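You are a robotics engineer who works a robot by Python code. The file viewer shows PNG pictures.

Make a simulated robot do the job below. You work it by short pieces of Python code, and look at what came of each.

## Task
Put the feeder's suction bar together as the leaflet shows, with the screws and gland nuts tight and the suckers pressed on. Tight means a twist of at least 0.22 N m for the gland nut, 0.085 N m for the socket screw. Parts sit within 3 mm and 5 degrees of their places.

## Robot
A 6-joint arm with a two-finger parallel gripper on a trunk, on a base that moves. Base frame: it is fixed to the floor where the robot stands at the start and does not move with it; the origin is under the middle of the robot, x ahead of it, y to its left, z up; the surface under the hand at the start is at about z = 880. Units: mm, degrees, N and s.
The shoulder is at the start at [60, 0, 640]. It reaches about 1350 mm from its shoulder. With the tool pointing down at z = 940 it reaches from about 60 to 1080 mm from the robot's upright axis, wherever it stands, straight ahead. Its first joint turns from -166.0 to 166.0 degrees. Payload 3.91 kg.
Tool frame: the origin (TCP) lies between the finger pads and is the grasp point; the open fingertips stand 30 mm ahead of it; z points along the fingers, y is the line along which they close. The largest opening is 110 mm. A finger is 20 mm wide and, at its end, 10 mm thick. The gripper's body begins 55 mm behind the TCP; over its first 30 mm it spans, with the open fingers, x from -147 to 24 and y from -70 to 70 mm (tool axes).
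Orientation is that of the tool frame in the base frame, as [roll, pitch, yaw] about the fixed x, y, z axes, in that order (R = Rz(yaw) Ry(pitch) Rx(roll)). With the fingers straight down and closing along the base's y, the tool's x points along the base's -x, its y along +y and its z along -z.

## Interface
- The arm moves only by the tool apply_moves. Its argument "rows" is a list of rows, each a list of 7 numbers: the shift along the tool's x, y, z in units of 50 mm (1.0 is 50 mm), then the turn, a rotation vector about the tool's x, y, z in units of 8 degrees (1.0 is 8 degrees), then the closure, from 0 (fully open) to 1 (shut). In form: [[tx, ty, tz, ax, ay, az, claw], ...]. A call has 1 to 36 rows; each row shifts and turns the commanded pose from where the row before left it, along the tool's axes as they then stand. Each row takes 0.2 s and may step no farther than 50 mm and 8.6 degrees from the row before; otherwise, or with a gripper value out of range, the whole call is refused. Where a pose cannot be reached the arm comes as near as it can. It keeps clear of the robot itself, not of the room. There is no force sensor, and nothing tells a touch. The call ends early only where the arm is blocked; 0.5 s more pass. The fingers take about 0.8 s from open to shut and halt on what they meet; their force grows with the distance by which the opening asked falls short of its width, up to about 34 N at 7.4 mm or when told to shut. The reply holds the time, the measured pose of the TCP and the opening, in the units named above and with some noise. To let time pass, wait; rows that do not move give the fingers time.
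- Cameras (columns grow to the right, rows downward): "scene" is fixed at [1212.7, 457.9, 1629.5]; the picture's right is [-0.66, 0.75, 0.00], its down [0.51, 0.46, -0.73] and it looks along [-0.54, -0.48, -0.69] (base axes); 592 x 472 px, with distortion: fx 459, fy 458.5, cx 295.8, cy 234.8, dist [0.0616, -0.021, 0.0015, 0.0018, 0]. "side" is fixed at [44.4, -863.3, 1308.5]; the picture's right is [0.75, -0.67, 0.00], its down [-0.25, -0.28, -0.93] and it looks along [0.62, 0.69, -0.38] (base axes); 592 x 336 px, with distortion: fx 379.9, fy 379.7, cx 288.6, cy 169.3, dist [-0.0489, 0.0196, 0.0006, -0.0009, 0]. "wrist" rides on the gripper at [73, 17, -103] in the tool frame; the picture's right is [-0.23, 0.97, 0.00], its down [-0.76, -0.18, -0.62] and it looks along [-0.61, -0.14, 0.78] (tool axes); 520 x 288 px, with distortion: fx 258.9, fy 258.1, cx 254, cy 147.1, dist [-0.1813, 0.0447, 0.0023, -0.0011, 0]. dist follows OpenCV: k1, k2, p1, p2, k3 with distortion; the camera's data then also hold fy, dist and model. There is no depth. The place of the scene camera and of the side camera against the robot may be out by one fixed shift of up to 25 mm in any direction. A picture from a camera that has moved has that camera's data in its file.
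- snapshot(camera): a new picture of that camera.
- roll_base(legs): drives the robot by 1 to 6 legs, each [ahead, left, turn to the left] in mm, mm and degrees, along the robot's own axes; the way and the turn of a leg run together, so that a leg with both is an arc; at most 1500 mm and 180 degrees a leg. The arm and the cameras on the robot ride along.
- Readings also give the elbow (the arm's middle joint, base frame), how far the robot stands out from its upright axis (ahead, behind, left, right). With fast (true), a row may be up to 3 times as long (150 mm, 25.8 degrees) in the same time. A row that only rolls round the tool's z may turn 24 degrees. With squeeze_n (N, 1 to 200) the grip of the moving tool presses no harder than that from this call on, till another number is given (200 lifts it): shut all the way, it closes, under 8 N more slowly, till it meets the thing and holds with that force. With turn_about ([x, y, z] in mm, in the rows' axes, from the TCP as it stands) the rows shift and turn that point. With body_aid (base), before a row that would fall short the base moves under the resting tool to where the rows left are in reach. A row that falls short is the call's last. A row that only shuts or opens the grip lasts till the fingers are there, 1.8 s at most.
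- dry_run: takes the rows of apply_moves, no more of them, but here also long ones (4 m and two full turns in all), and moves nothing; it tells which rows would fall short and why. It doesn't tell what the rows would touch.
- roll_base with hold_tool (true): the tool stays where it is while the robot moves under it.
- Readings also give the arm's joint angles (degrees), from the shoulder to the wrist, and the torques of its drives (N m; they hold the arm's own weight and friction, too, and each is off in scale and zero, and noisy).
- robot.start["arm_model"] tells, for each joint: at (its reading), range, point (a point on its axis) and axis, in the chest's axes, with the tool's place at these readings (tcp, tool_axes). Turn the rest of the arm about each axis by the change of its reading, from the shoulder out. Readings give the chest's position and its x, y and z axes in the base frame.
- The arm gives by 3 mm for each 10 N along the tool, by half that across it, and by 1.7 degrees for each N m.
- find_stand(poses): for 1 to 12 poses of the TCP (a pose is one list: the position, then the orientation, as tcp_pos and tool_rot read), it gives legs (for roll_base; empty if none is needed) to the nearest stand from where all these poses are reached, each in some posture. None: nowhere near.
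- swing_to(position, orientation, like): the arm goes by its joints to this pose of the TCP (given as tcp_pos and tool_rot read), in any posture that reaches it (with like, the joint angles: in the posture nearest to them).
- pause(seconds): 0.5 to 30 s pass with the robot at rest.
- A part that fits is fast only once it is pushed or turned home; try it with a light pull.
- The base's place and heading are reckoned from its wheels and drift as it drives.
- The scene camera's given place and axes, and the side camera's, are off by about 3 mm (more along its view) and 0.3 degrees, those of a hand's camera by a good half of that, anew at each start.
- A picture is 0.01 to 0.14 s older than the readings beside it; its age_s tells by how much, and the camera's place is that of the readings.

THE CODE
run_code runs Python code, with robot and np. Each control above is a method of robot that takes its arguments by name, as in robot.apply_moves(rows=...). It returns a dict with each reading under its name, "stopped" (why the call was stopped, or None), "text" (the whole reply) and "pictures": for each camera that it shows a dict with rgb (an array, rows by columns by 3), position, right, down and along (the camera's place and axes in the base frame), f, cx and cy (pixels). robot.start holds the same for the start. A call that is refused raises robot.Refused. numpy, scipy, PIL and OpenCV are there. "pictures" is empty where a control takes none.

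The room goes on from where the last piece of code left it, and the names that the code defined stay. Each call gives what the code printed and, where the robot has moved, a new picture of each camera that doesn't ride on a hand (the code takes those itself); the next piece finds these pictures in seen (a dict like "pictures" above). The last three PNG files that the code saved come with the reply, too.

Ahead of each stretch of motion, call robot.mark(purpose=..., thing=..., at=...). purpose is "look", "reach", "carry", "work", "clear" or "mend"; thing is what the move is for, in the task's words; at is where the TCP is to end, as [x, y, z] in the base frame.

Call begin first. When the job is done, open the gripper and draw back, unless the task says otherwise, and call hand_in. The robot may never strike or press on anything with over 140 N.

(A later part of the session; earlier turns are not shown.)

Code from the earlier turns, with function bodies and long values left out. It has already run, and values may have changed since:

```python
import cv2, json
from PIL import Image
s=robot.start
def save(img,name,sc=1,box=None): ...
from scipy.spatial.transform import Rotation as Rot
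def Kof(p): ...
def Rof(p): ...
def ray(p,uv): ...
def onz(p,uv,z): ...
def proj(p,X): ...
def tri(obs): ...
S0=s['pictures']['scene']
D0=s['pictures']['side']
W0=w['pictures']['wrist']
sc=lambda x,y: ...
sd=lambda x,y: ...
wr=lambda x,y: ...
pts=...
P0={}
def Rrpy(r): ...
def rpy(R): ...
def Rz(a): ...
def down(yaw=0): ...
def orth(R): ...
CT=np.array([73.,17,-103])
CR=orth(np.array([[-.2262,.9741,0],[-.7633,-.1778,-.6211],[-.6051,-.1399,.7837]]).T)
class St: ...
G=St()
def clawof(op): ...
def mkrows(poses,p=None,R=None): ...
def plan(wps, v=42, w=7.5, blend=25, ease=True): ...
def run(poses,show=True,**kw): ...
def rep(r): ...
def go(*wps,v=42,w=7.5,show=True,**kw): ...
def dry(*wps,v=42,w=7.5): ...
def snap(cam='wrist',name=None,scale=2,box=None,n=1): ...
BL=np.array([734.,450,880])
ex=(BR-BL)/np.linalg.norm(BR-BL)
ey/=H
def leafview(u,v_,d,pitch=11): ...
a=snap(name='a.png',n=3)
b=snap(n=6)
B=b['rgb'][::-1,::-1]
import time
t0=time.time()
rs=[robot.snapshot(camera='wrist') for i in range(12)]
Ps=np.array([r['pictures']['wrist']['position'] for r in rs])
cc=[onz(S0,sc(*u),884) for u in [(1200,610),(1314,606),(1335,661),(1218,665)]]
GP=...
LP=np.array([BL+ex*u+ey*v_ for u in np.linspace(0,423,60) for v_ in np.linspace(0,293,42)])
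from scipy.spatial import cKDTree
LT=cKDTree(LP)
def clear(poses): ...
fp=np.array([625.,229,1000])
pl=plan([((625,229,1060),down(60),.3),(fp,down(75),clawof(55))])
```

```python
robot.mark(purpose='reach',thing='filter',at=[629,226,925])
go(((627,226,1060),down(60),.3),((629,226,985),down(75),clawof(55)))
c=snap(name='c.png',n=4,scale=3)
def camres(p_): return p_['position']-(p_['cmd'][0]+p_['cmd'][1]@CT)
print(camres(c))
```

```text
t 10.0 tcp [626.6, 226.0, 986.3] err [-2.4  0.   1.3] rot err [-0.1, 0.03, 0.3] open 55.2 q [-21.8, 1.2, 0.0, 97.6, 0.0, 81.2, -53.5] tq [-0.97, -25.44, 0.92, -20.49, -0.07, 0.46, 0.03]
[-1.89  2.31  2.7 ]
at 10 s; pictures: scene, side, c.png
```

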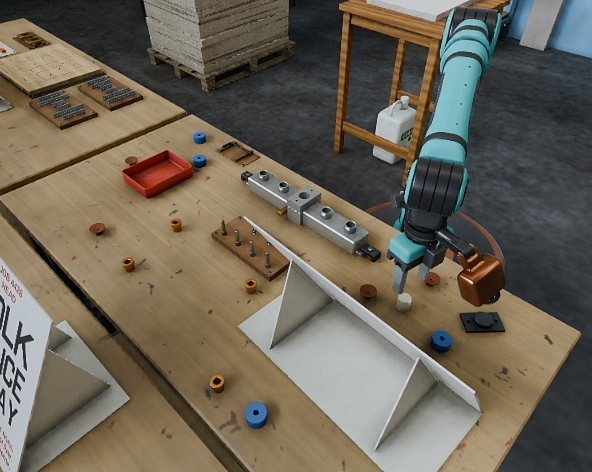

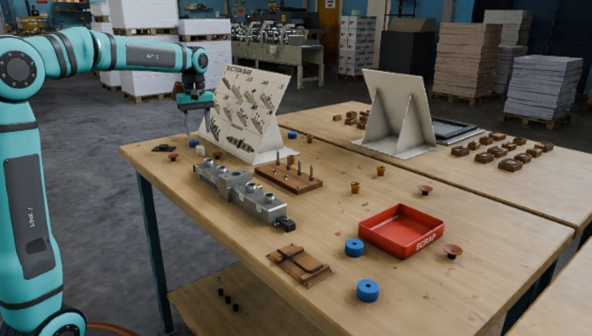

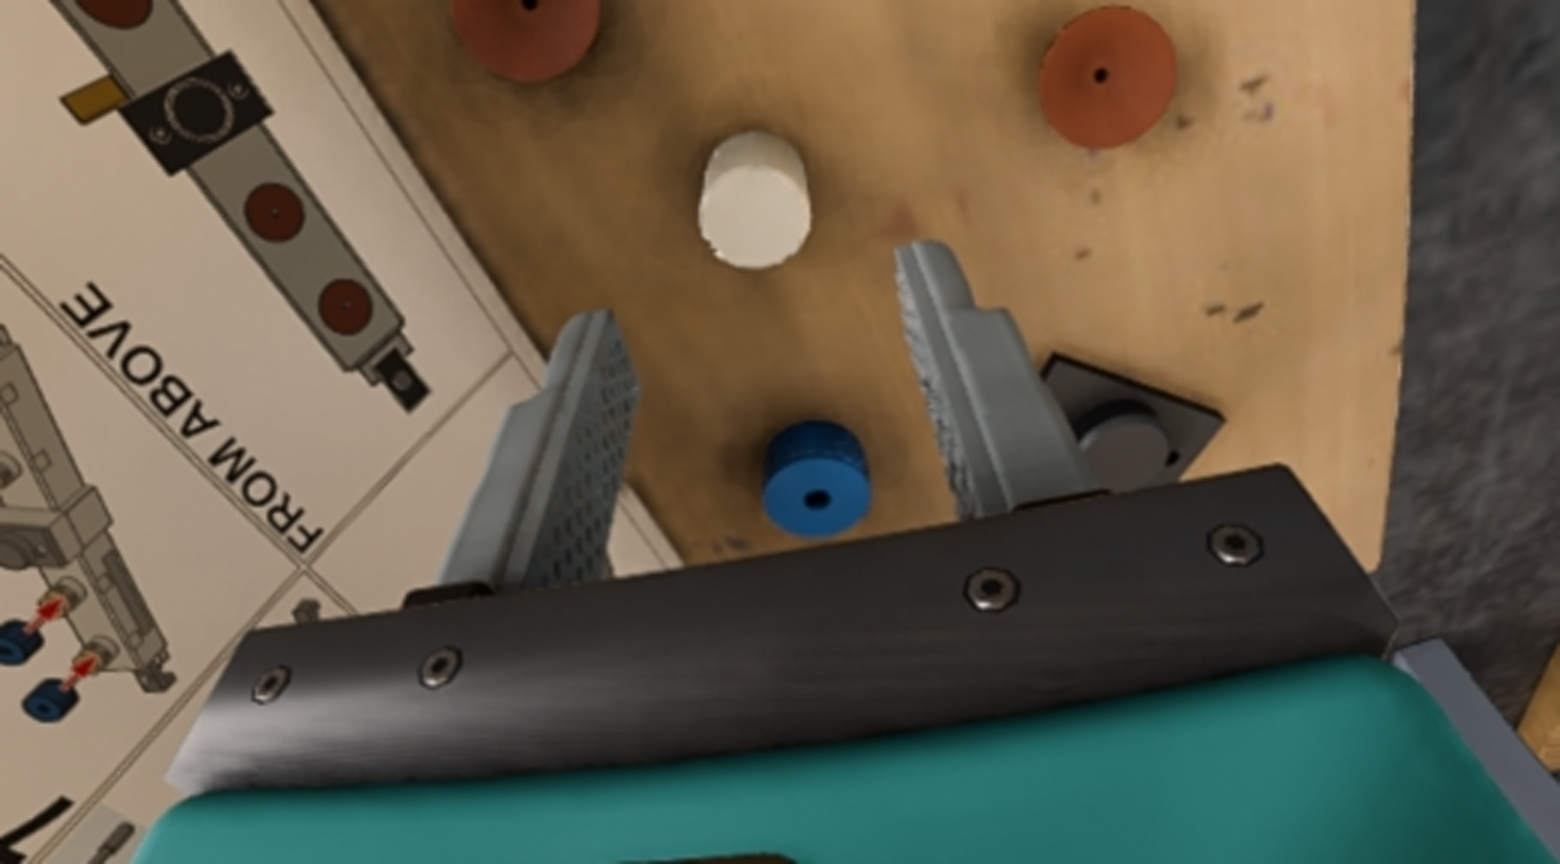

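```python
G.he=np.zeros(6)
def HE(he=None):
    he=G.he if he is None else he
    return CT+he[:3], Rot.from_rotvec(he[3:],degrees=True).as_matrix()@CR
INTR=dict(f=258.9,fy=258.1,cx=254.,cy=147.1,dist=np.array(W0['dist']))
def camat(p,R,he=None):
    t,Rc=HE(he);Q=R@Rc
    return dict(INTR,position=p+R@t,right=Q[:,0],down=Q[:,1],along=Q[:,2])
def cm(pic,he=None):
    d=pic.get('d',np.zeros(6))
    o=camat(pic['cmd'][0]+d[:3],Rot.from_rotvec(d[3:],degrees=True).as_matrix()@pic['cmd'][1],he);o['rgb']=pic['rgb'];return o
def toolcam(pic=None,he=None):
    o=camat(np.zeros(3),np.eye(3),he)
    if pic is not None:o['rgb']=pic['rgb']
    return o
def circ(c,r,n=72):
    t=np.linspace(0,2*np.pi,n,endpoint=False);return np.array(c,float)+r*np.c_[np.cos(t),np.sin(t),0*t]
def view(img,name,box,scale,lines=(),points=(),gamma=1.,grid=False):
    x0,y0,x1,y1=[int(v) for v in box];x0=max(x0,0);y0=max(y0,0)
    im=cv2.resize(np.ascontiguousarray(img[y0:y1,x0:x1]),None,fx=scale,fy=scale,interpolation=cv2.INTER_CUBIC)
    if gamma!=1: im=(255*(im/255.)**gamma).astype(np.uint8)
    f=lambda uv:((np.atleast_2d(uv)-[x0,y0]+.5)*scale-.5)
    for L_ in lines: cv2.polylines(im,[np.round(f(L_)*16).astype(np.int32)],True,(0,255,0),1,cv2.LINE_AA,4)
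    for P_ in points:
        for q in f(P_): cv2.circle(im,tuple(int(v) for v in np.round(q*16)),24,(255,0,255),-1,cv2.LINE_AA,4)
    if name: Image.fromarray(im).save(name)
    return im
def fingerlines(op,cam):
    L_=[]
    for sg in(-1,1):
        L_.append(proj(cam,[(10,sg*op/2,30),(-10,sg*op/2,30),(-10,sg*op/2,-30),(10,sg*op/2,-30)]))
        L_.append(proj(cam,[(10,sg*op/2,30),(10,sg*(op/2+10),30),(10,sg*(op/2+10),0),(10,sg*op/2,0)]))
    return L_
view(c['rgb'],'o1.png',(160,65,370,200),7,fingerlines(55,toolcam()))
view(a['rgb'],'o2.png',(90,60,440,210),4,fingerlines(110,toolcam()))
d_=snap('side',n=8); view(d_['rgb'],'o3.png',(190,55,300,175),9)
```

```text
at 10 s; pictures: o1.png, o2.png, o3.png
```

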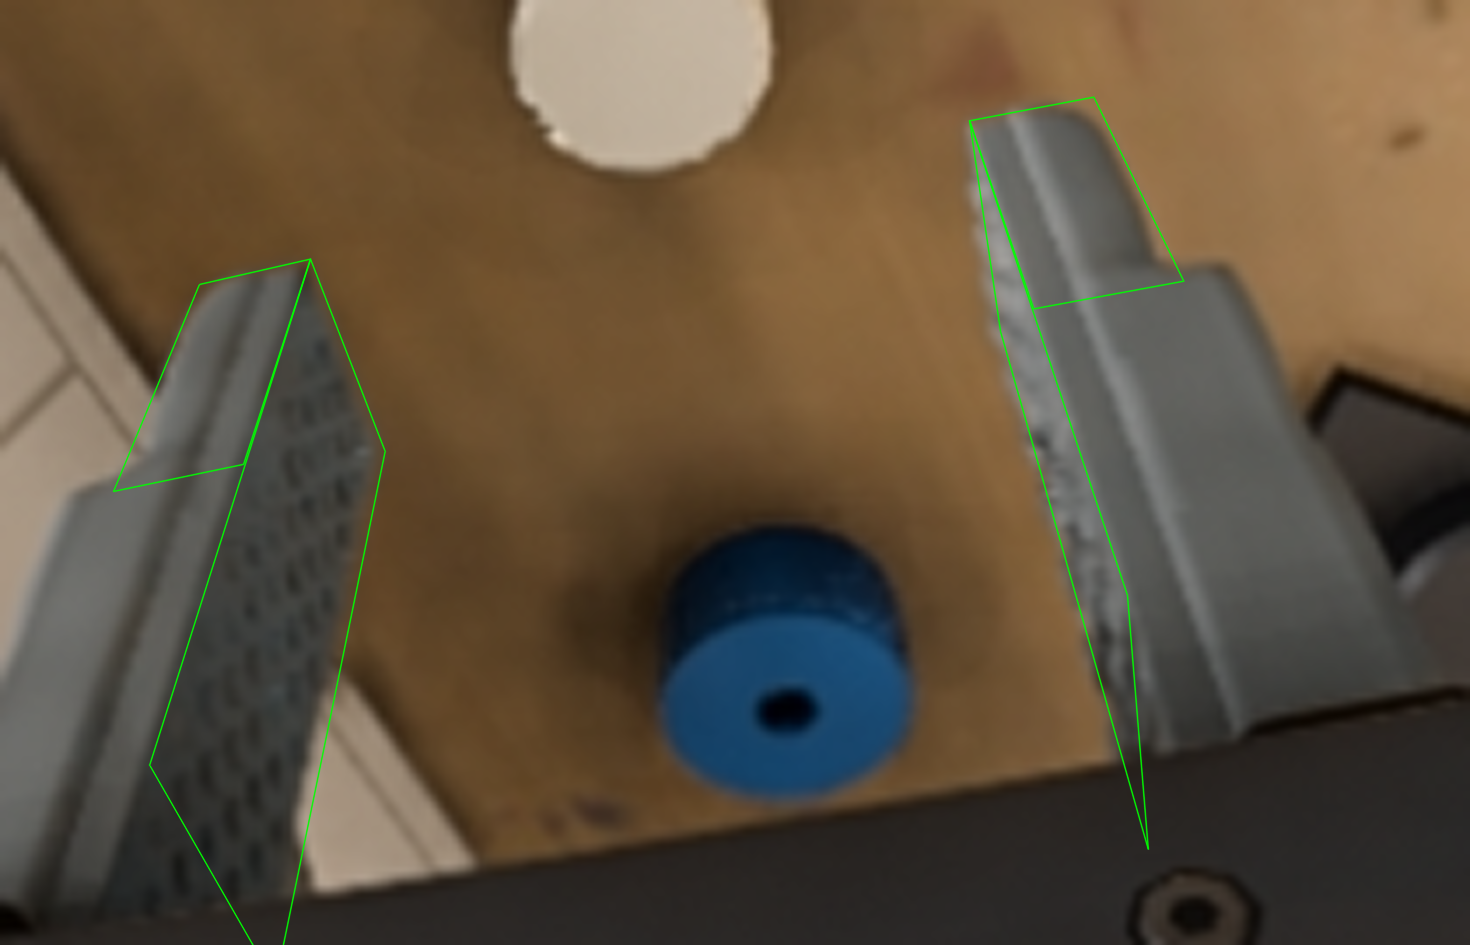

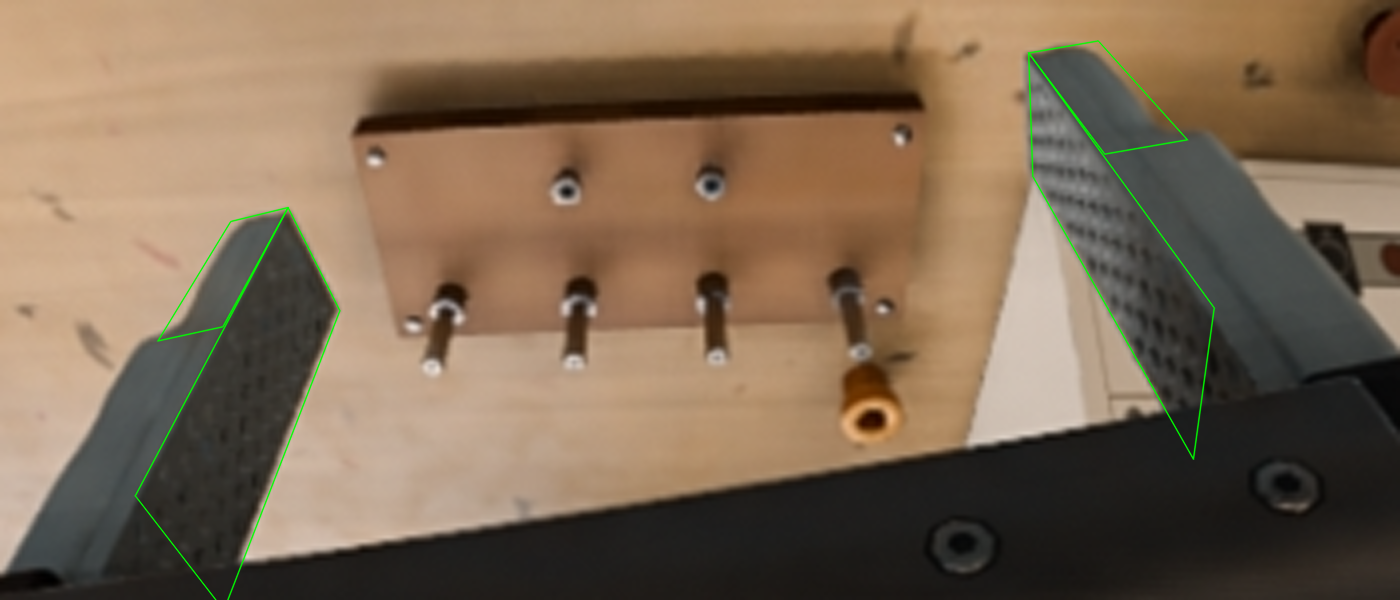

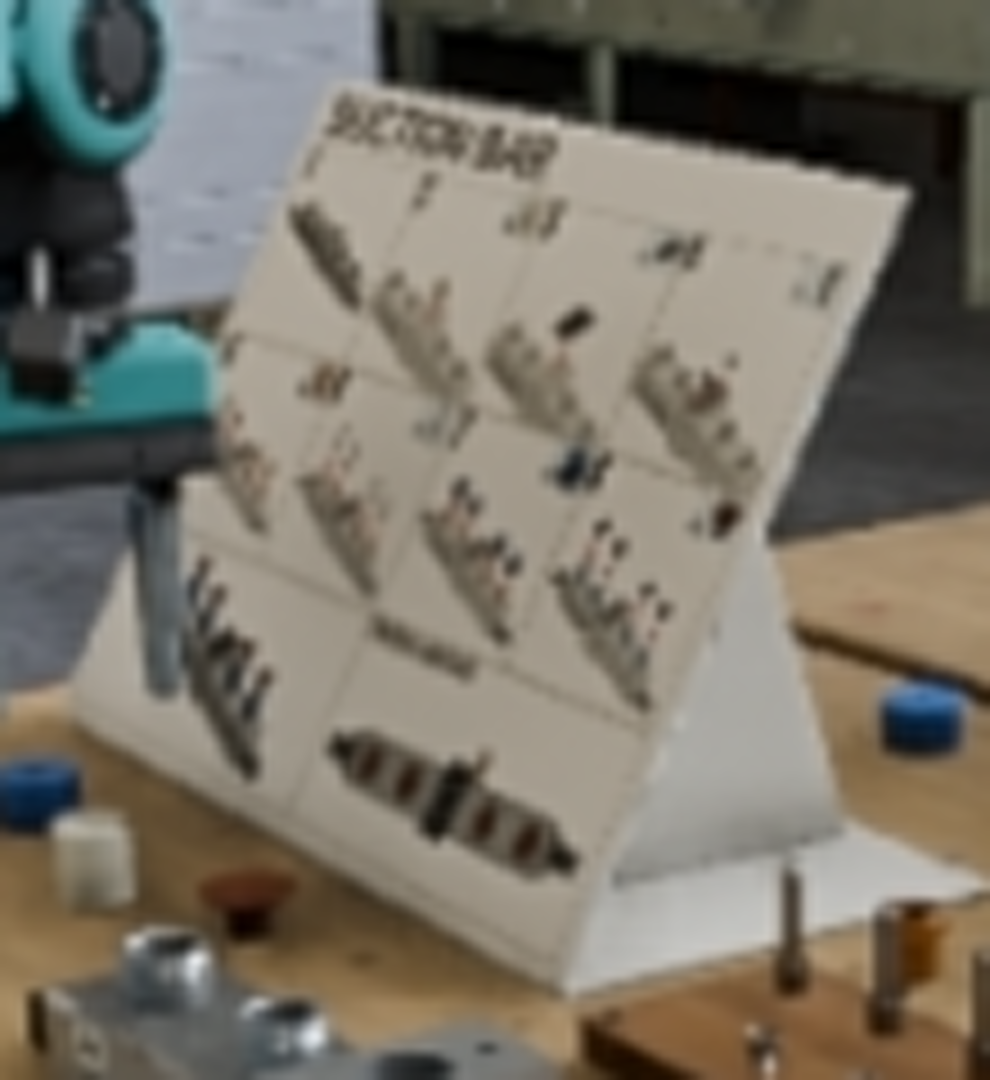

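```python
from scipy.ndimage import map_coordinates, gaussian_filter
from scipy.optimize import least_squares
def undist(uv,p=INTR):
    uv=np.atleast_2d(np.array(uv,float))
    n=cv2.undistortPointsIter(uv[:,None,:],Kof(p),np.array(p['dist'],float),None,None,(3,60,1e-9))[:,0]
    return np.c_[n,np.ones(len(n))]
def edgesearch(img,uv,nrm,rng=2.5,thr=6,pol=None):
    ts=np.arange(-rng-1,rng+1.01,.1); P=uv[:,None,:]+nrm[:,None,:]*ts[None,:,None]
    tg=np.c_[-nrm[:,1],nrm[:,0]]
    im=img.astype(float)
    V=np.stack([sum(map_coordinates(im[...,k],[P[...,1]+o*tg[:,1:2],P[...,0]+o*tg[:,0:1]],order=3,mode='nearest') for o in(-.6,0,.6))/3 for k in range(3)],-1)
    D=V[:,10:]-V[:,:-10]; tt=ts[5:-5]
    g=np.linalg.norm(D,axis=-1)/1.732 if pol is None else D@(np.array(pol,float)/np.abs(pol).sum())
    out=[];ok=[]
    for i in range(len(uv)):
        j=np.argmax(g[i]*(1-.25*(tt/(rng+.5))**2))
        lo=max(j-4,0);j=lo+np.argmax(g[i,lo:j+5])
        good=0<j<len(tt)-1 and g[i,j]>thr and abs(tt[j])<=rng+.2 and 1<uv[i,0]<img.shape[1]-2 and 1<uv[i,1]<img.shape[0]-2
        out.append(uv[i]+nrm[i]*tt[j]);ok.append(good)
    return np.array(out),np.array(ok)
def circedges(cam,c_,r,rng=2.5,thr=6,arc=None,pol=None,mask=None):
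    uv0=proj(cam,circ(c_,r,24)); n=int(np.clip(np.linalg.norm(np.diff(uv0,axis=0),axis=1).sum()/1.3,16,120))
    X=circ(c_,r,n);uv=proj(cam,X); tg=np.roll(uv,-1,0)-np.roll(uv,1,0);tg/=np.linalg.norm(tg,axis=1)[:,None]
    nr=np.c_[tg[:,1],-tg[:,0]]; nr*=np.sign(((uv-uv.mean(0))*nr).sum(1))[:,None]
    e,ok=edgesearch(cam['rgb'],uv,nr,rng,thr,pol)
    if arc is not None: # (centre,half) in degrees, 0 = side facing the camera
        d=cam['position']-c_; an=np.degrees(np.arctan2(X[:,1]-c_[1],X[:,0]-c_[0])-np.arctan2(d[1],d[0]))
        ok&=np.abs((an-arc[0]+180)%360-180)<=arc[1]
    if mask is not None: ok&=mask(e)
    return e[ok]
def cres(cam,N,c_,r):
    d=N@Rof(cam).T; o=cam['position']; k=(c_[2]-o[2])/d[:,2]; X=o+d*k[:,None]
    return (np.hypot(X[:,0]-c_[0],X[:,1]-c_[1])-r)*cam['f']/np.abs(k)
def fitcirc(cam,c_,r,fixr=False,rngs=(4,2,1.5),**kw):
    c_=np.array(c_,float)
    for rng in rngs:
        e=circedges(cam,c_,r,rng,**kw);N=undist(e,cam)
        f=lambda x:cres(cam,N,[x[0],x[1],c_[2]],r if fixr else x[2])
        o=least_squares(f,[c_[0],c_[1]]+([] if fixr else [r]),loss='cauchy',f_scale=.4)
        c_[:2]=o.x[:2]; r=r if fixr else o.x[2]
    return dict(c=c_,r=r,e=e,rms=float(np.median(np.abs(o.fun))*1.48),n=len(e))
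def showfit(cam,fits,name,scale=8,pad=12,gamma=1.,extra=()):
    L_=[proj(cam,circ(f['c'],f['r'])) for f in fits]+list(extra);A=np.vstack(L_)
    box=(*np.floor(A.min(0)-pad),*np.ceil(A.max(0)+pad))
    for f in fits: print('  c',f['c'],'r %.2f'%f['r'],'rms %.2f'%f.get('rms',0),'n',f.get('n'))
    return view(cam['rgb'],name,box,scale,L_,[f['e'] for f in fits if 'e' in f],gamma)
def hcat(ims,name):
    h=max(i.shape[0] for i in ims); Image.fromarray(np.hstack([np.pad(i,((0,h-i.shape[0]),(0,6),(0,0))) for i in ims])).save(name)
u3=lambda x,y:((x+.5)/3-.5,(y+.5)/3-.5)
cc_,ca=cm(c),cm(a)
f1=fitcirc(cc_,onz(cc_,u3(754,212),904),13.3);f2=fitcirc(cc_,[*f1['c'][:2],878],f1['r'],fixr=True,arc=(0,75))
f3=fitcirc(ca,onz(ca,wr(993,118),904),13.3,arc=(180,100))
hcat([showfit(cc_,[f1,f2],None),showfit(ca,[f3],None)],'o1.png')
print(tri([(cc_,proj(cc_,f1['c'])),(ca,proj(ca,f3['c']))]))
print('suckC hole',tri([(cc_,u3(529,2)),(ca,wr(881,142))]))
view(a['rgb'],'o2.png',(390,20,520,110),8);view(c['rgb'],'o3.png',(330,0,500,130),7)
```

```text
c [630.5  224.38 904.  ] r 13.82 rms 0.31 n 80
  c [630.21 223.78 878.  ] r 13.82 rms 0.16 n 31
  c [627.22 224.   904.  ] r 13.53 rms 0.22 n 24
(array([629.24, 225.14, 902.74]), [1.53, 1.53])
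suckC hole (array([652.85, 154.25, 886.06]), [1.59, 1.59])
at 10 s; pictures: o1.png, o2.png, o3.png
```

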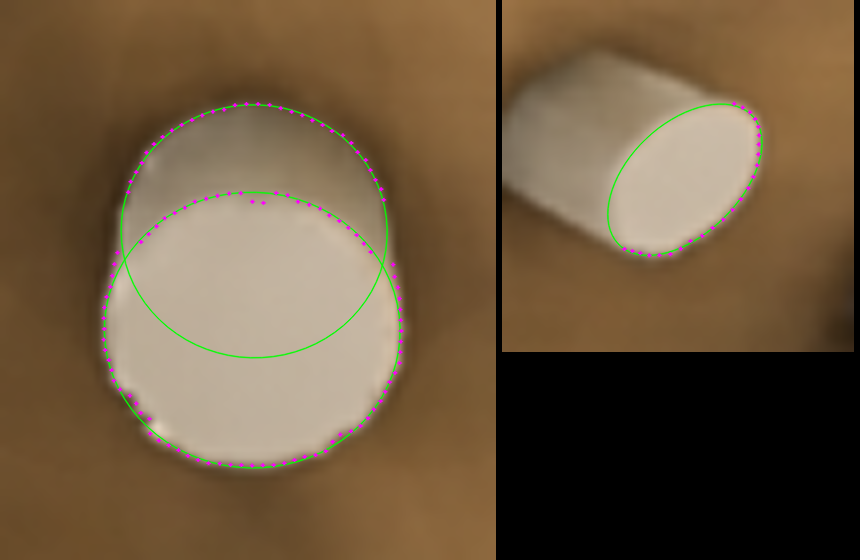

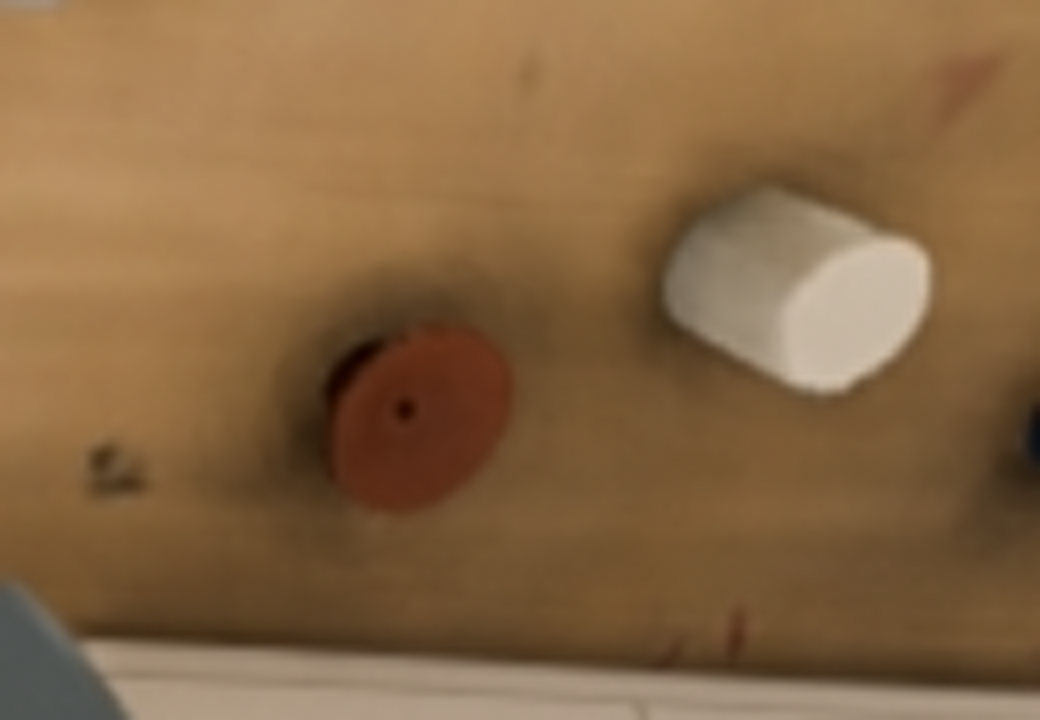

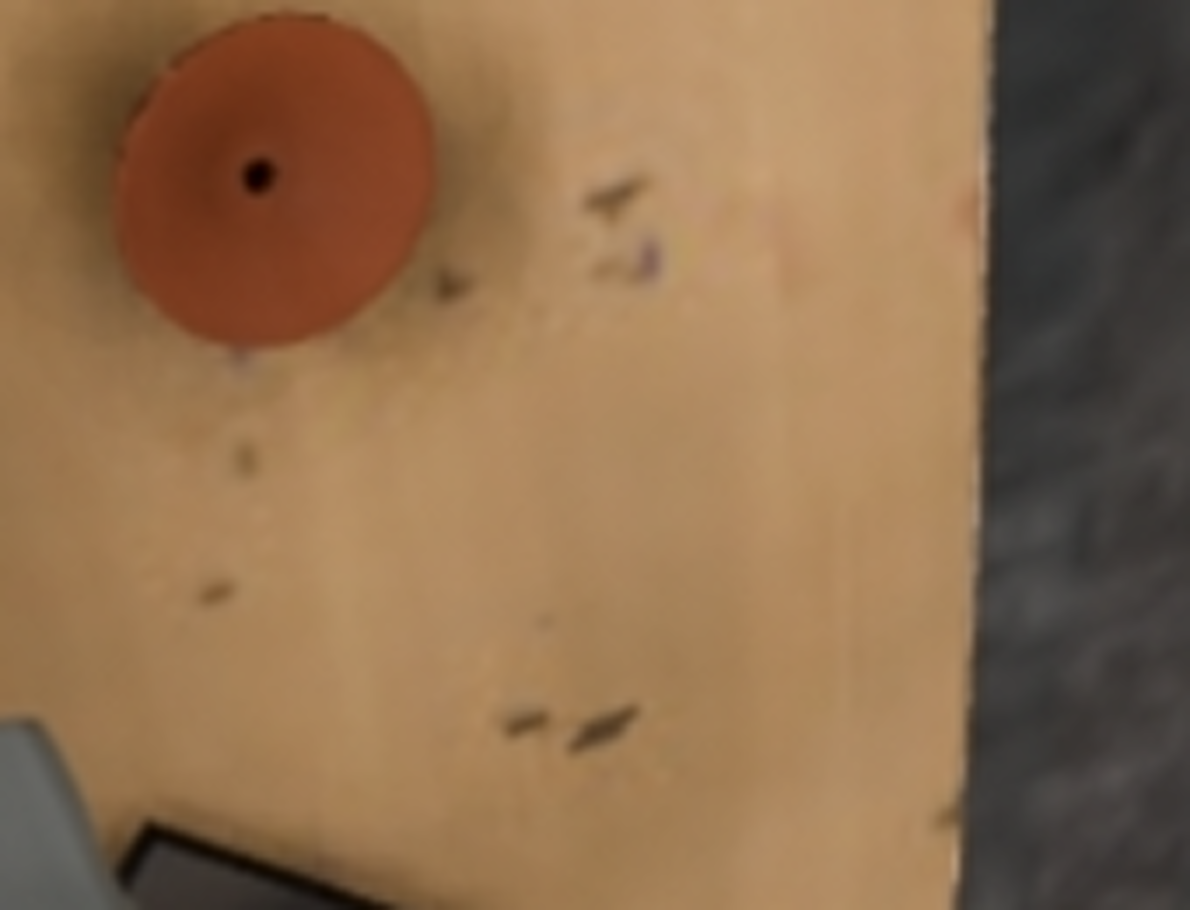

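```python
robot.mark(purpose='reach',thing='filter',at=[630.3,224.2,926])
go(((630.3,224.2,926),None,clawof(38)),v=25)
d=snap(name='c.png',n=3,scale=3);print(camres(d))
cd=cm(d)
g1=fitcirc(cd,[630.3,224.2,904],13.8);g2=fitcirc(cd,[*g1['c'][:2],878],g1['r'],fixr=True,arc=(0,70))
showfit(cd,[g1,g2],'o1.png',extra=fingerlines(38,toolcam()));
```

```text
t 11.4 tcp [628.1, 223.7, 926.9] err [-2.2 -0.5  0.9] rot err [0.07, -0.12, 0.3] open 38.1 q [-21.5, 1.9, 0.0, 103.1, 0.1, 74.7, -53.8] tq [-0.62, -24.77, 0.82, -19.84, -0.3, 0.32, -0.03]
[-2.69 -1.49  0.1 ]
  c [631.15 226.34 904.  ] r 13.64 rms 0.87 n 100
  c [629.82 224.97 878.  ] r 13.64 rms 0.17 n 36
at 11 s; pictures: scene, side, c.png, o1.png
```

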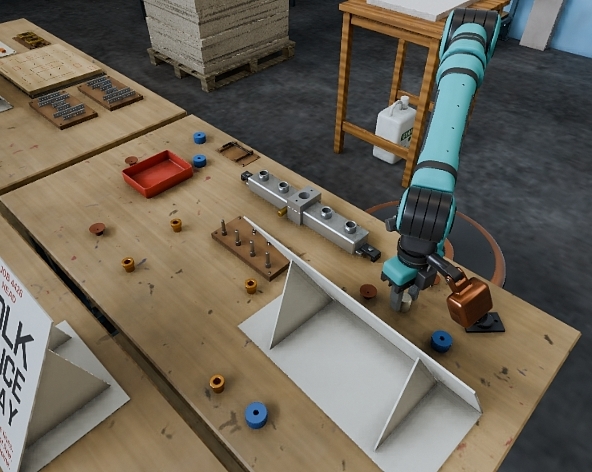

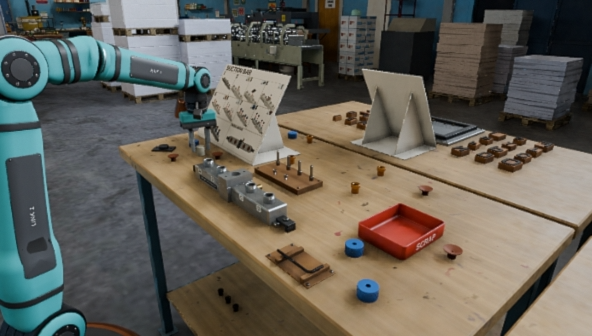

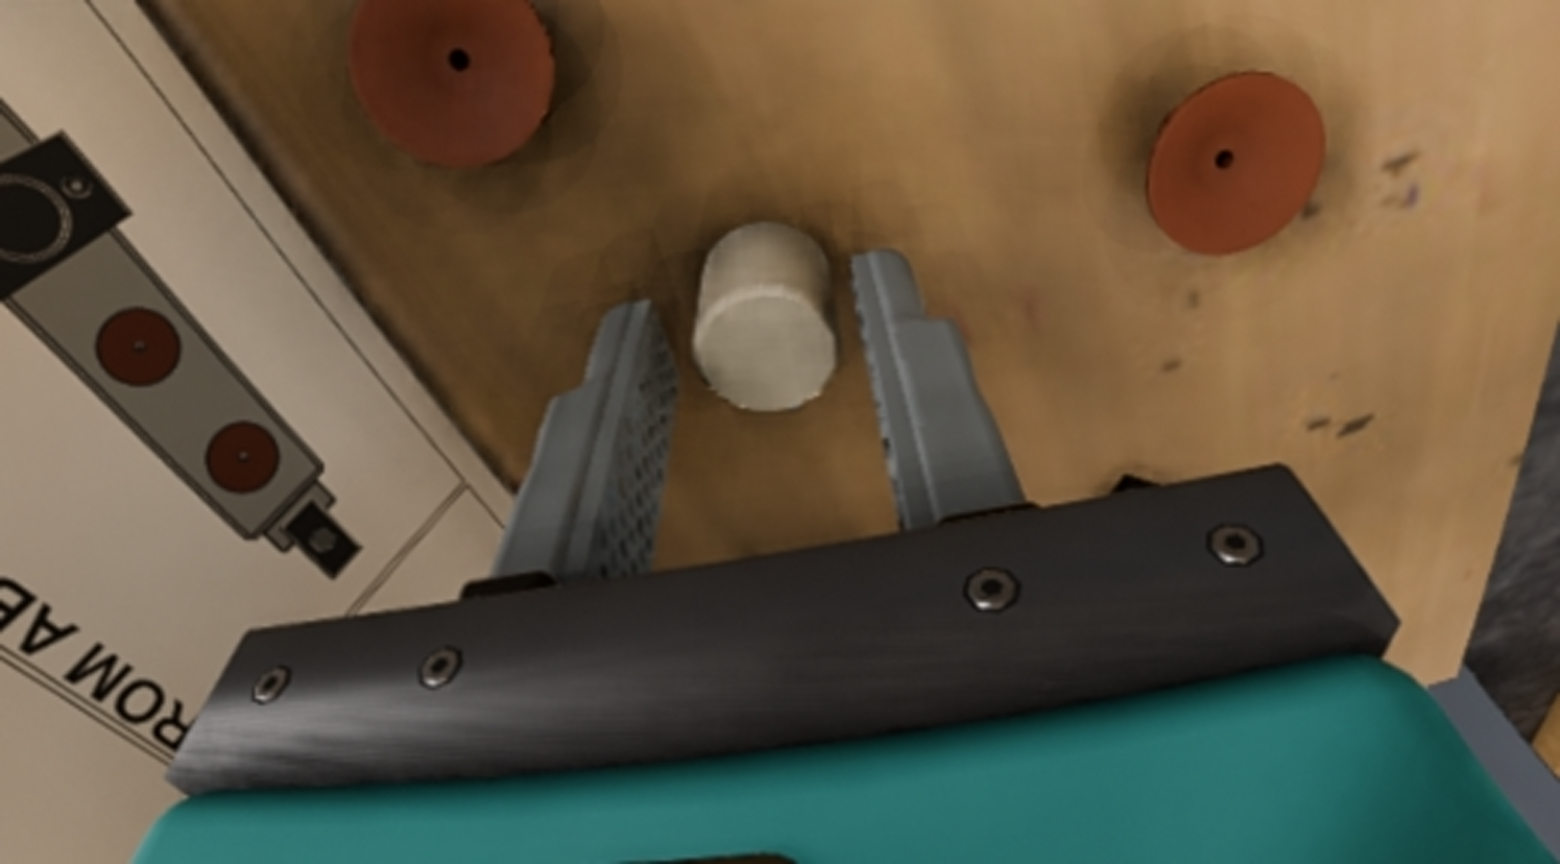

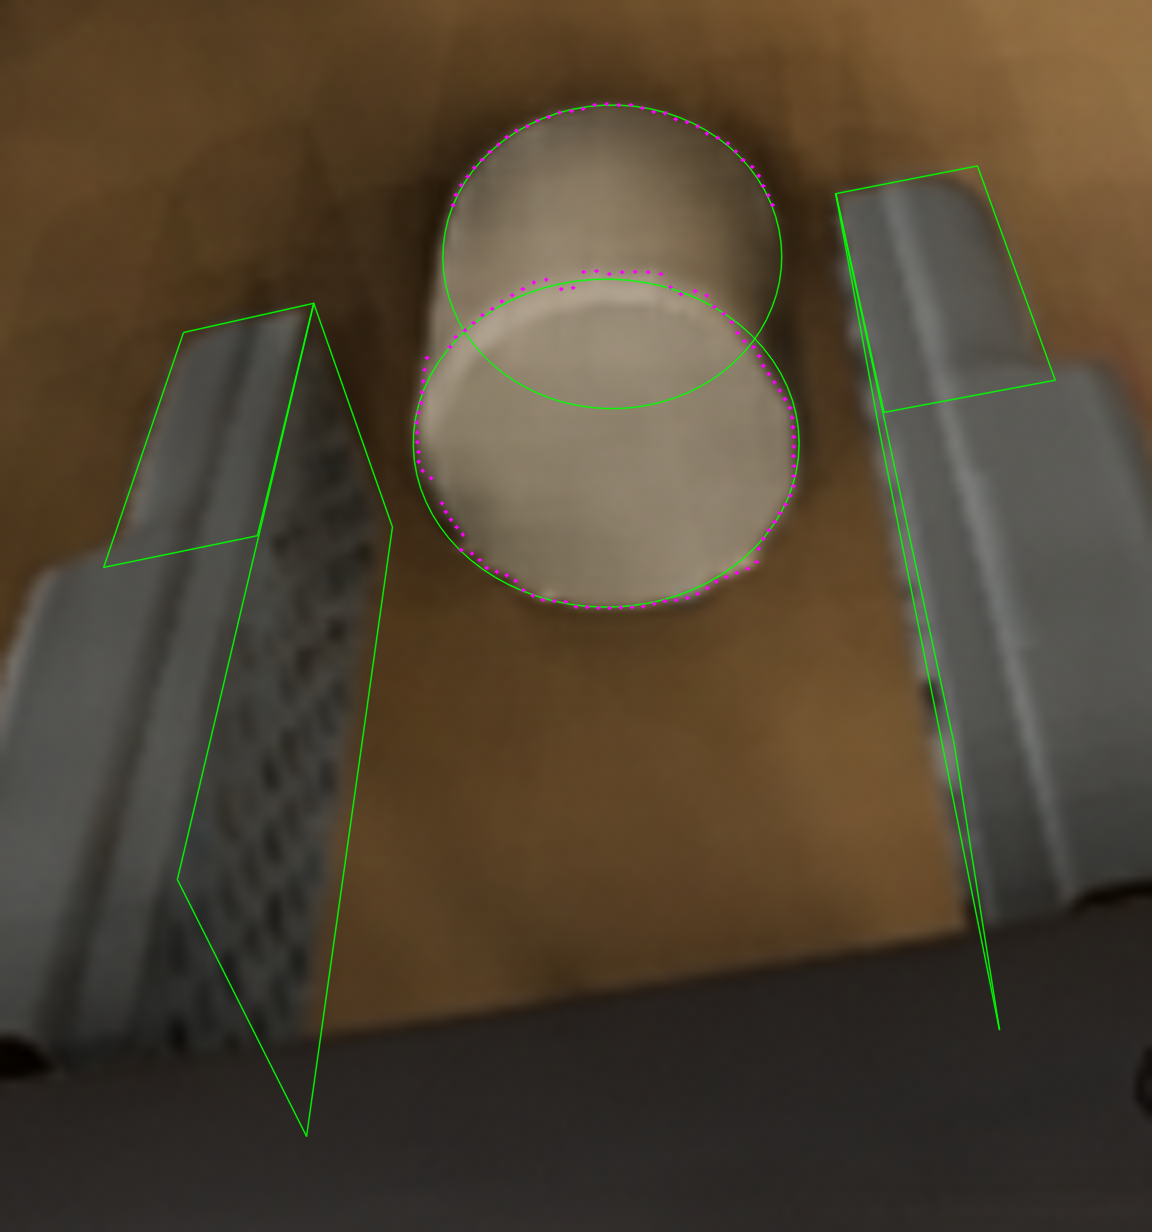

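```python
def grip(c_,n=None,show=True):
    kw={} if n is None else dict(squeeze_n=n)
    return run([(G.p,G.R,c_)],show,**kw)
grip(1,15)
e0=snap(n=2)
robot.mark(purpose='carry',thing='filter',at=[540,-113,967])
go(((628,215,985),),((595,90,1040),down(45)),((548,-85,1035),down(-3)))
e=snap(name='c.png',n=4,scale=3);print(camres(e))
```

```text
t 12.6 tcp [627.6, 223.5, 926.6] err [-2.7 -0.7  0.6] rot err [-0.03, -0.1, 0.4] open 26.3 q [-21.6, 2.0, 0.0, 103.0, 0.0, 74.9, -53.7] tq [-0.76, -25.49, 0.44, -20.63, -0.24, 0.5, 0.03]
t 16.4 tcp [548.0, -82.5, 1034.2] err [ 0.   2.5 -0.8] rot err [-0.1, 0.01, 0.1] open 26.3 q [9.7, -9.9, 0.0, 103.8, -0.1, 86.0, -6.8] tq [-1.01, -12.23, 0.76, -20.64, -0.28, 0.22, -0.01]
[1.01 3.8  0.5 ]
at 16 s; pictures: scene, side, c.png
```

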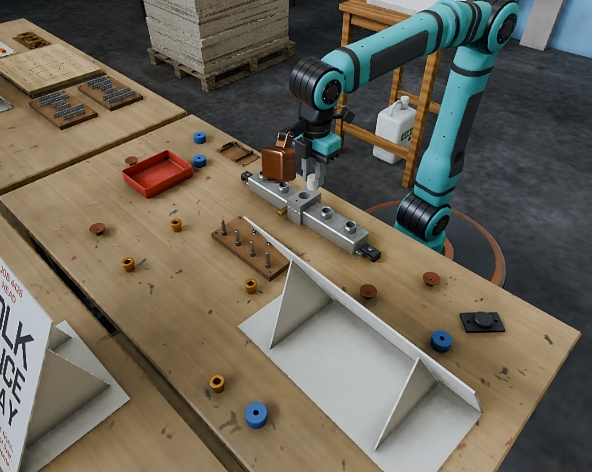

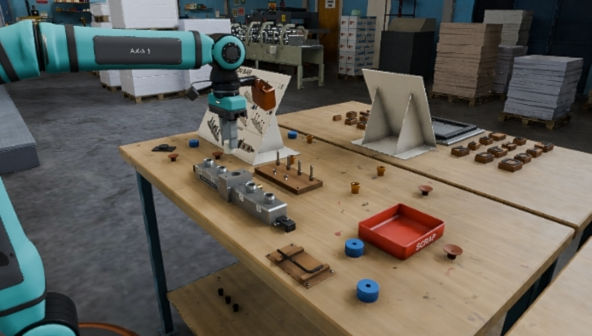

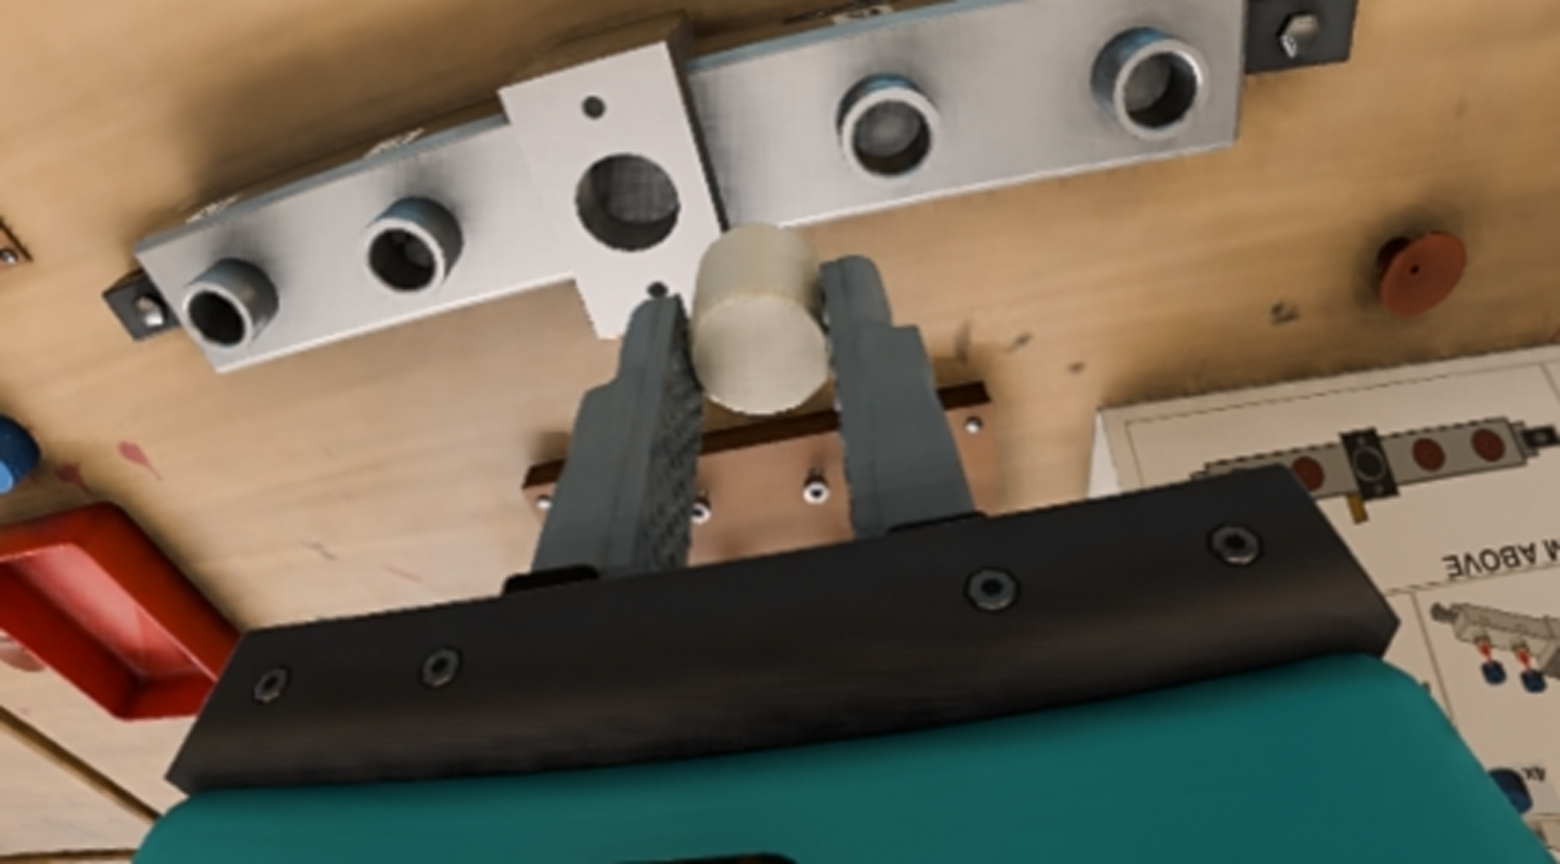

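```python
W0=dict(W0);W0['cmd']=(np.array(s['tcp_pos'],float),down(0),0.);W0['id']=-1
F={};OBS=[]
def addc(pic,name,c_=None,r=None,**kw):
    if name not in F: F[name]=dict(c=np.array(c_,float),r=r)
    f=fitcirc(cm(pic),F[name]['c'] if c_ is None else c_,F[name]['r'] if r is None else r,**kw)
    OBS[:]=[o for o in OBS if not(o[0] is pic and o[1]==name)]
    OBS.append((pic,name,undist(f['e']),'c'));return f
def addp(pic,name,uv,z=None):
    if name not in F: F[name]=dict(c=onz(cm(pic),uv,z),r=0)
    OBS[:]=[o for o in OBS if not(o[0] is pic and o[1]==name)]
    OBS.append((pic,name,undist(uv),'p'))
def blob(img,uv,rad=3,sign=-1):
    g=img.astype(float).mean(2); g=sign*(gaussian_filter(g,.7)-gaussian_filter(g,rad)); u=np.array(uv,float)
    Y,X=np.mgrid[:g.shape[0],:g.shape[1]]
    for i in range(12):
        m=np.exp(-((X-u[0])**2+(Y-u[1])**2)/(2*(rad*.8)**2))*np.clip(g,0,None); u=np.array([(m*X).sum(),(m*Y).sum()])/m.sum()
    return u
EXTRA=[]
def BA(fithe=True,sp=.6,sr=.12,verbose=True,pics_=None):
    obs=[o for o in OBS if pics_ is None or any(o[0] is q for q in pics_)]
    pics=[];[pics.append(o[0]) for o in obs if not any(o[0] is q for q in pics)]
    names=sorted({o[1] for o in obs}); ni={n:i for i,n in enumerate(names)}; pi_={id(q):i for i,q in enumerate(pics)}
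    x0=np.r_[G.he,np.concatenate([q.get('d',np.zeros(6)) for q in pics]),np.concatenate([[*F[n]['c'],F[n]['r']] for n in names])]
    o1=6+6*len(pics); he0=G.he.copy()
    def res(x,parts=False):
        he=x[:6];D=x[6:o1].reshape(-1,6);X=x[o1:].reshape(-1,4);out=[]
        cams=[camat(q['cmd'][0]+d[:3],Rot.from_rotvec(d[3:],degrees=True).as_matrix()@q['cmd'][1],he) for q,d in zip(pics,D)]
        for q,n,N,ty in obs:
            cam=cams[pi_[id(q)]];f=X[ni[n]]
            if ty=='c':
                r_=cres(cam,N,f[:3],f[3]); r_=np.sign(r_)*np.sqrt(np.log1p((r_/.4)**2))*.4/.25*np.sqrt(min(1,10/len(N)))
            else:
                v=(f[:3]-cam['position'])@Rof(cam); r_=(v[:2]/v[2]-N[0,:2])*259; r_=np.sign(r_)*np.sqrt(np.log1p((r_/.6)**2))*.6/.25
            out.append(r_)
        if parts: return out
        out.append((he/[1.7,1.7,1.7,.2,.2,.2]) if fithe else (he-he0)*1e3); out.append((D/[sp,sp,sp,sr,sr,sr]).ravel())
        out.append(((X-x0[o1:].reshape(-1,4))/20).ravel())
        for fn in EXTRA: out.append(np.atleast_1d(fn({n:X[ni[n]] for n in names},he)))
        return np.concatenate(out)
    o=least_squares(res,x0,x_scale=1,method='lm' ,diff_step=None);x=o.x
    sd_=np.sqrt(np.diag(np.linalg.inv(o.jac.T@o.jac)))
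    G.he=x[:6].copy()
    for i,q in enumerate(pics): q['d']=x[6+6*i:12+6*i].copy()
    for n in names: i=o1+4*ni[n];F[n]['c']=x[i:i+3].copy();F[n]['r']=x[i+3];F[n]['sd']=sd_[i:i+3]
    if verbose:
        print('cost',2*o.cost,len(o.fun),'he',G.he,'sd',sd_[:6])
        for q in pics: print('pic',q['id'],q['d'])
        for n in names: print(n,F[n]['c'],'r %.2f'%F[n]['r'],'sd',F[n]['sd'],sum(o_[1]==n for o_ in obs))
        print('bad',[(o_[0]['id'],o_[1],round(float(np.sqrt((r_**2).sum()/min(len(r_),10))),1)) for o_,r_ in zip(obs,res(x,True)) if (r_**2).sum()/min(len(r_),10)>2.5])
ce=cm(e);fs=[]
fs.append(addc(e,'well',onz(ce,u3(627,201),936),14.5,pol=(1,1,1)))
for n,uv in dict(b1=(216,316),b2=(403,257),b3=(888,134),b4=(1157,88)).items(): fs.append(addc(e,n,onz(ce,u3(*uv),931),10.5,pol=(1,1,1),rngs=(3,2,1.5)))
for n,uv in dict(h1=(594,107),h2=(657,290)).items(): addp(e,n,blob(e['rgb'],u3(*uv),3.5),936)
showfit(ce,fs,'o1.png',4)
c0=cm(W0);fs=[addc(W0,'well',onz(c0,wr(980,95),936),14.5,pol=(1,1,1),rngs=(2,1.5,1.5))]
for n,uv in dict(b1=(788,111),b2=(884,101)).items(): fs.append(addc(W0,n,onz(c0,wr(*uv),931),10.5,pol=(1,1,1),rngs=(2,1.5,1.5)))
for n,uv in dict(h1=(993,56),h2=(967,132)).items(): addp(W0,n,blob(W0['rgb'],wr(*uv),2))
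showfit(c0,fs,'o2.png',8)
ca=cm(a);fs=[addc(a,'well',pol=(1,1,1),fixr=True)]
for n in('b1','b2','b3','b4'): fs.append(addc(a,n,pol=(1,1,1),rngs=(3,2,1.5),fixr=True))
addp(a,'h2',blob(a['rgb'],wr(485,48),2.5))
showfit(ca,fs,'o3.png',4);
```

```text
c [ 539.72 -120.95  936.  ] r 14.11 rms 0.16 n 77
  c [ 533.14 -268.01  931.  ] r 10.25 rms 0.24 n 42
  c [ 536.56 -194.05  931.  ] r 10.41 rms 0.16 n 49
  c [543.4  -48.08 931.  ] r 10.53 rms 0.15 n 59
  c [546.88  26.24 931.  ] r 10.50 rms 0.18 n 57
  c [ 540.36 -114.68  936.  ] r 13.97 rms 0.03 n 44
  c [ 533.93 -261.86  931.  ] r 10.11 rms 0.16 n 31
  c [ 537.33 -187.66  931.  ] r 10.04 rms 0.19 n 30
  c [ 539.23 -119.    936.  ] r 14.50 rms 0.16 n 27
  c [ 534.09 -264.37  931.  ] r 10.50 rms 0.31 n 44
  c [ 537.19 -191.21  931.  ] r 10.50 rms 0.17 n 25
  c [543.   -47.14 931.  ] r 10.50 rms 0.29 n 14
  c [545.97  26.11 931.  ] r 10.50 rms 0.22 n 16
at 16 s; pictures: o1.png, o2.png, o3.png
```

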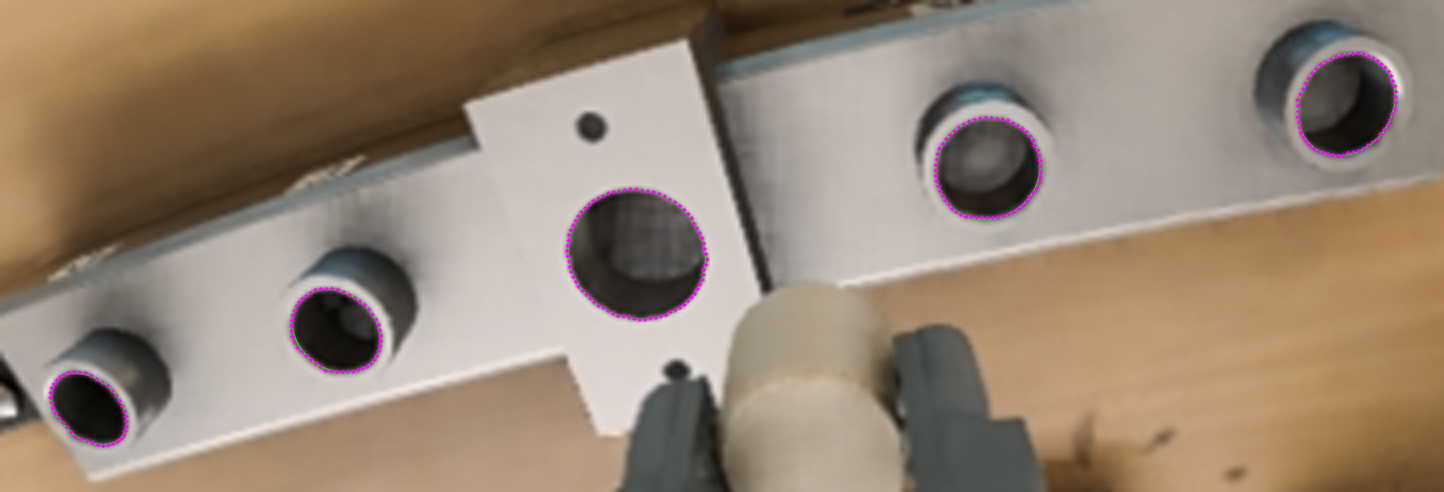

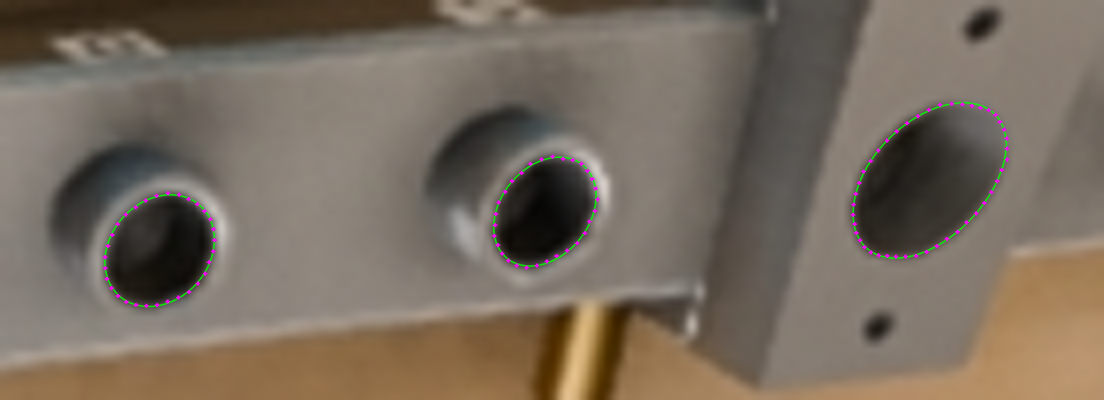

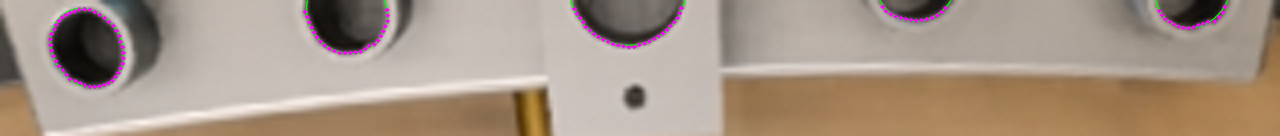

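```python
def pb(pic,name,uv,z=878,rad=2.5,sign=-1): 
    u=blob(pic['rgb'],uv,rad,sign);addp(pic,name,u,z);return u
pb(c,'sC',u3(529,3),886);pb(d,'sC',u3(459,60));pb(a,'sC',wr(881,142),rad=1.6);pb(e,'sC',u3(1415,269),rad=1.6)
OBS[:]=[o for o in OBS if not(o[0] is c and o[1]=='sC')]
pb(c,'sD',u3(1101,75),886);pb(d,'sD',u3(1224,158))
for n,u,v_ in [('t1',(1254,84),(1398,161)),('t2',(1249,313),(1353,427)),('t3',(1214,309),(1318,423)),('t4',(1082,254),(1171,365))]: pb(c,n,u3(*u));pb(d,n,u3(*v_))
for n,u,v_ in [('t5',(809,157),(1283,313)),('t6',(662,146),(1020,341)),('t7',(633,136),(963,342))]: pb(a,n,wr(*u));pb(e,n,u3(*v_))
pb(a,'t8',wr(96,135),rad=3.5);pb(e,'t8',u3(134,454),rad=3.5);pb(W0,'t8',wr(569,196),rad=3.5)
pb(a,'t9',wr(227,291));pb(W0,'t9',wr(639,320));pb(a,'t10',wr(196,276));pb(W0,'t10',wr(647,263));pb(e,'t10',u3(322,549))
pb(a,'sc2',wr(535,212),899,1.3);pb(e,'sc2',u3(816,492),rad=1.3);pb(a,'sc1',wr(463,215),899,1.3)
addp(W0,'sc1',wr(877,241));addp(W0,'sc2',wr(924,234))
def barcon(X,he):
    b=np.array([X['b%d'%i][:3] for i in(1,2,3,4)]);w_=X['well']
    o=[*((b[:,2]-b[:,2].mean())/.1),(X['h1'][2]-w_[2])/.05,(X['h2'][2]-w_[2])/.05,*((b.mean(0)-w_[:3])[:2]/.15),*(((X['h1']+X['h2'])/2-w_)[:2]/.1)]
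    t=[X[n][2] for n in X if n[0]=='t' and n[1].isdigit()]
    return np.r_[o,(np.array(t)-np.mean(t))/.1]
EXTRA[:]=[barcon]
BA(sp=1.2,sr=.15)
```

```text
cost 263.97943717892275 729 he [ 0.25  2.32  0.06  0.08 -0.02  0.07] sd [1.21 1.24 1.59 0.11 0.15 0.15]
pic 6 [ 0.83  1.02 -0.88 -0.08  0.06  0.13]
pic -1 [ 0.05 -0.26 -0.43 -0.03 -0.04 -0.06]
pic 0 [-0.08 -0.22  1.69  0.02 -0.02 -0.12]
pic 4 [-0.15 -1.01 -0.43  0.02 -0.01 -0.  ]
pic 2 [-0.61  0.34  0.03 -0.01  0.03 -0.02]
b1 [ 533.04 -262.15  933.65] r 10.14 sd [1.44 1.45 1.86] 3
b2 [ 536.42 -189.14  933.71] r 10.26 sd [1.34 1.35 1.86] 3
b3 [542.75 -45.54 933.69] r 10.34 sd [1.22 1.26 1.86] 2
b4 [546.02  27.37 933.68] r 10.30 sd [1.21 1.29 1.86] 2
h1 [ 512.4  -115.97  938.78] r 0.00 sd [1.23 1.27 1.89] 2
h2 [ 566.39 -118.48  938.78] r 0.00 sd [1.33 1.31 1.89] 3
sC [651.3  154.61 888.66] r 0.00 sd [1.86 1.3  2.37] 3
sD [533.95 235.13 888.68] r 0.00 sd [1.53 1.75 2.52] 2
sc1 [ 683.77 -148.97  902.31] r 0.00 sd [1.69 1.5  2.08] 2
sc2 [686.37 -99.23 902.17] r 0.00 sd [1.67 1.45 2.06] 3
t1 [489.17 260.36 875.9 ] r 0.00 sd [1.58 1.7  2.03] 2
t10 [ 730.06 -396.3   875.89] r 0.00 sd [2.2  2.04 2.03] 3
t2 [502.58 335.61 875.89] r 0.00 sd [1.6  2.25 2.03] 2
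t3 [513.55 329.26 875.89] r 0.00 sd [1.56 2.2  2.03] 2
t4 [550.22 289.76 875.89] r 0.00 sd [1.45 1.9  2.03] 2
t5 [667.98 104.72 875.89] r 0.00 sd [1.59 1.58 2.03] 2
t6 [653.66  -5.49 875.89] r 0.00 sd [1.53 1.4  2.03] 2
t7 [645.31 -28.67 875.9 ] r 0.00 sd [1.52 1.39 2.03] 2
t8 [ 595.21 -419.88  875.89] r 0.00 sd [1.86 1.85 2.02] 3
t9 [ 747.62 -372.87  875.9 ] r 0.00 sd [2.21 1.94 2.03] 2
well [ 539.37 -117.19  938.78] r 13.85 sd [1.27 1.28 1.89] 3
bad [(6, 't7', 3.5), (-1, 't10', 6.4), (6, 't10', 4.7)]
at 16 s; pictures: none, as the robot has not moved
```

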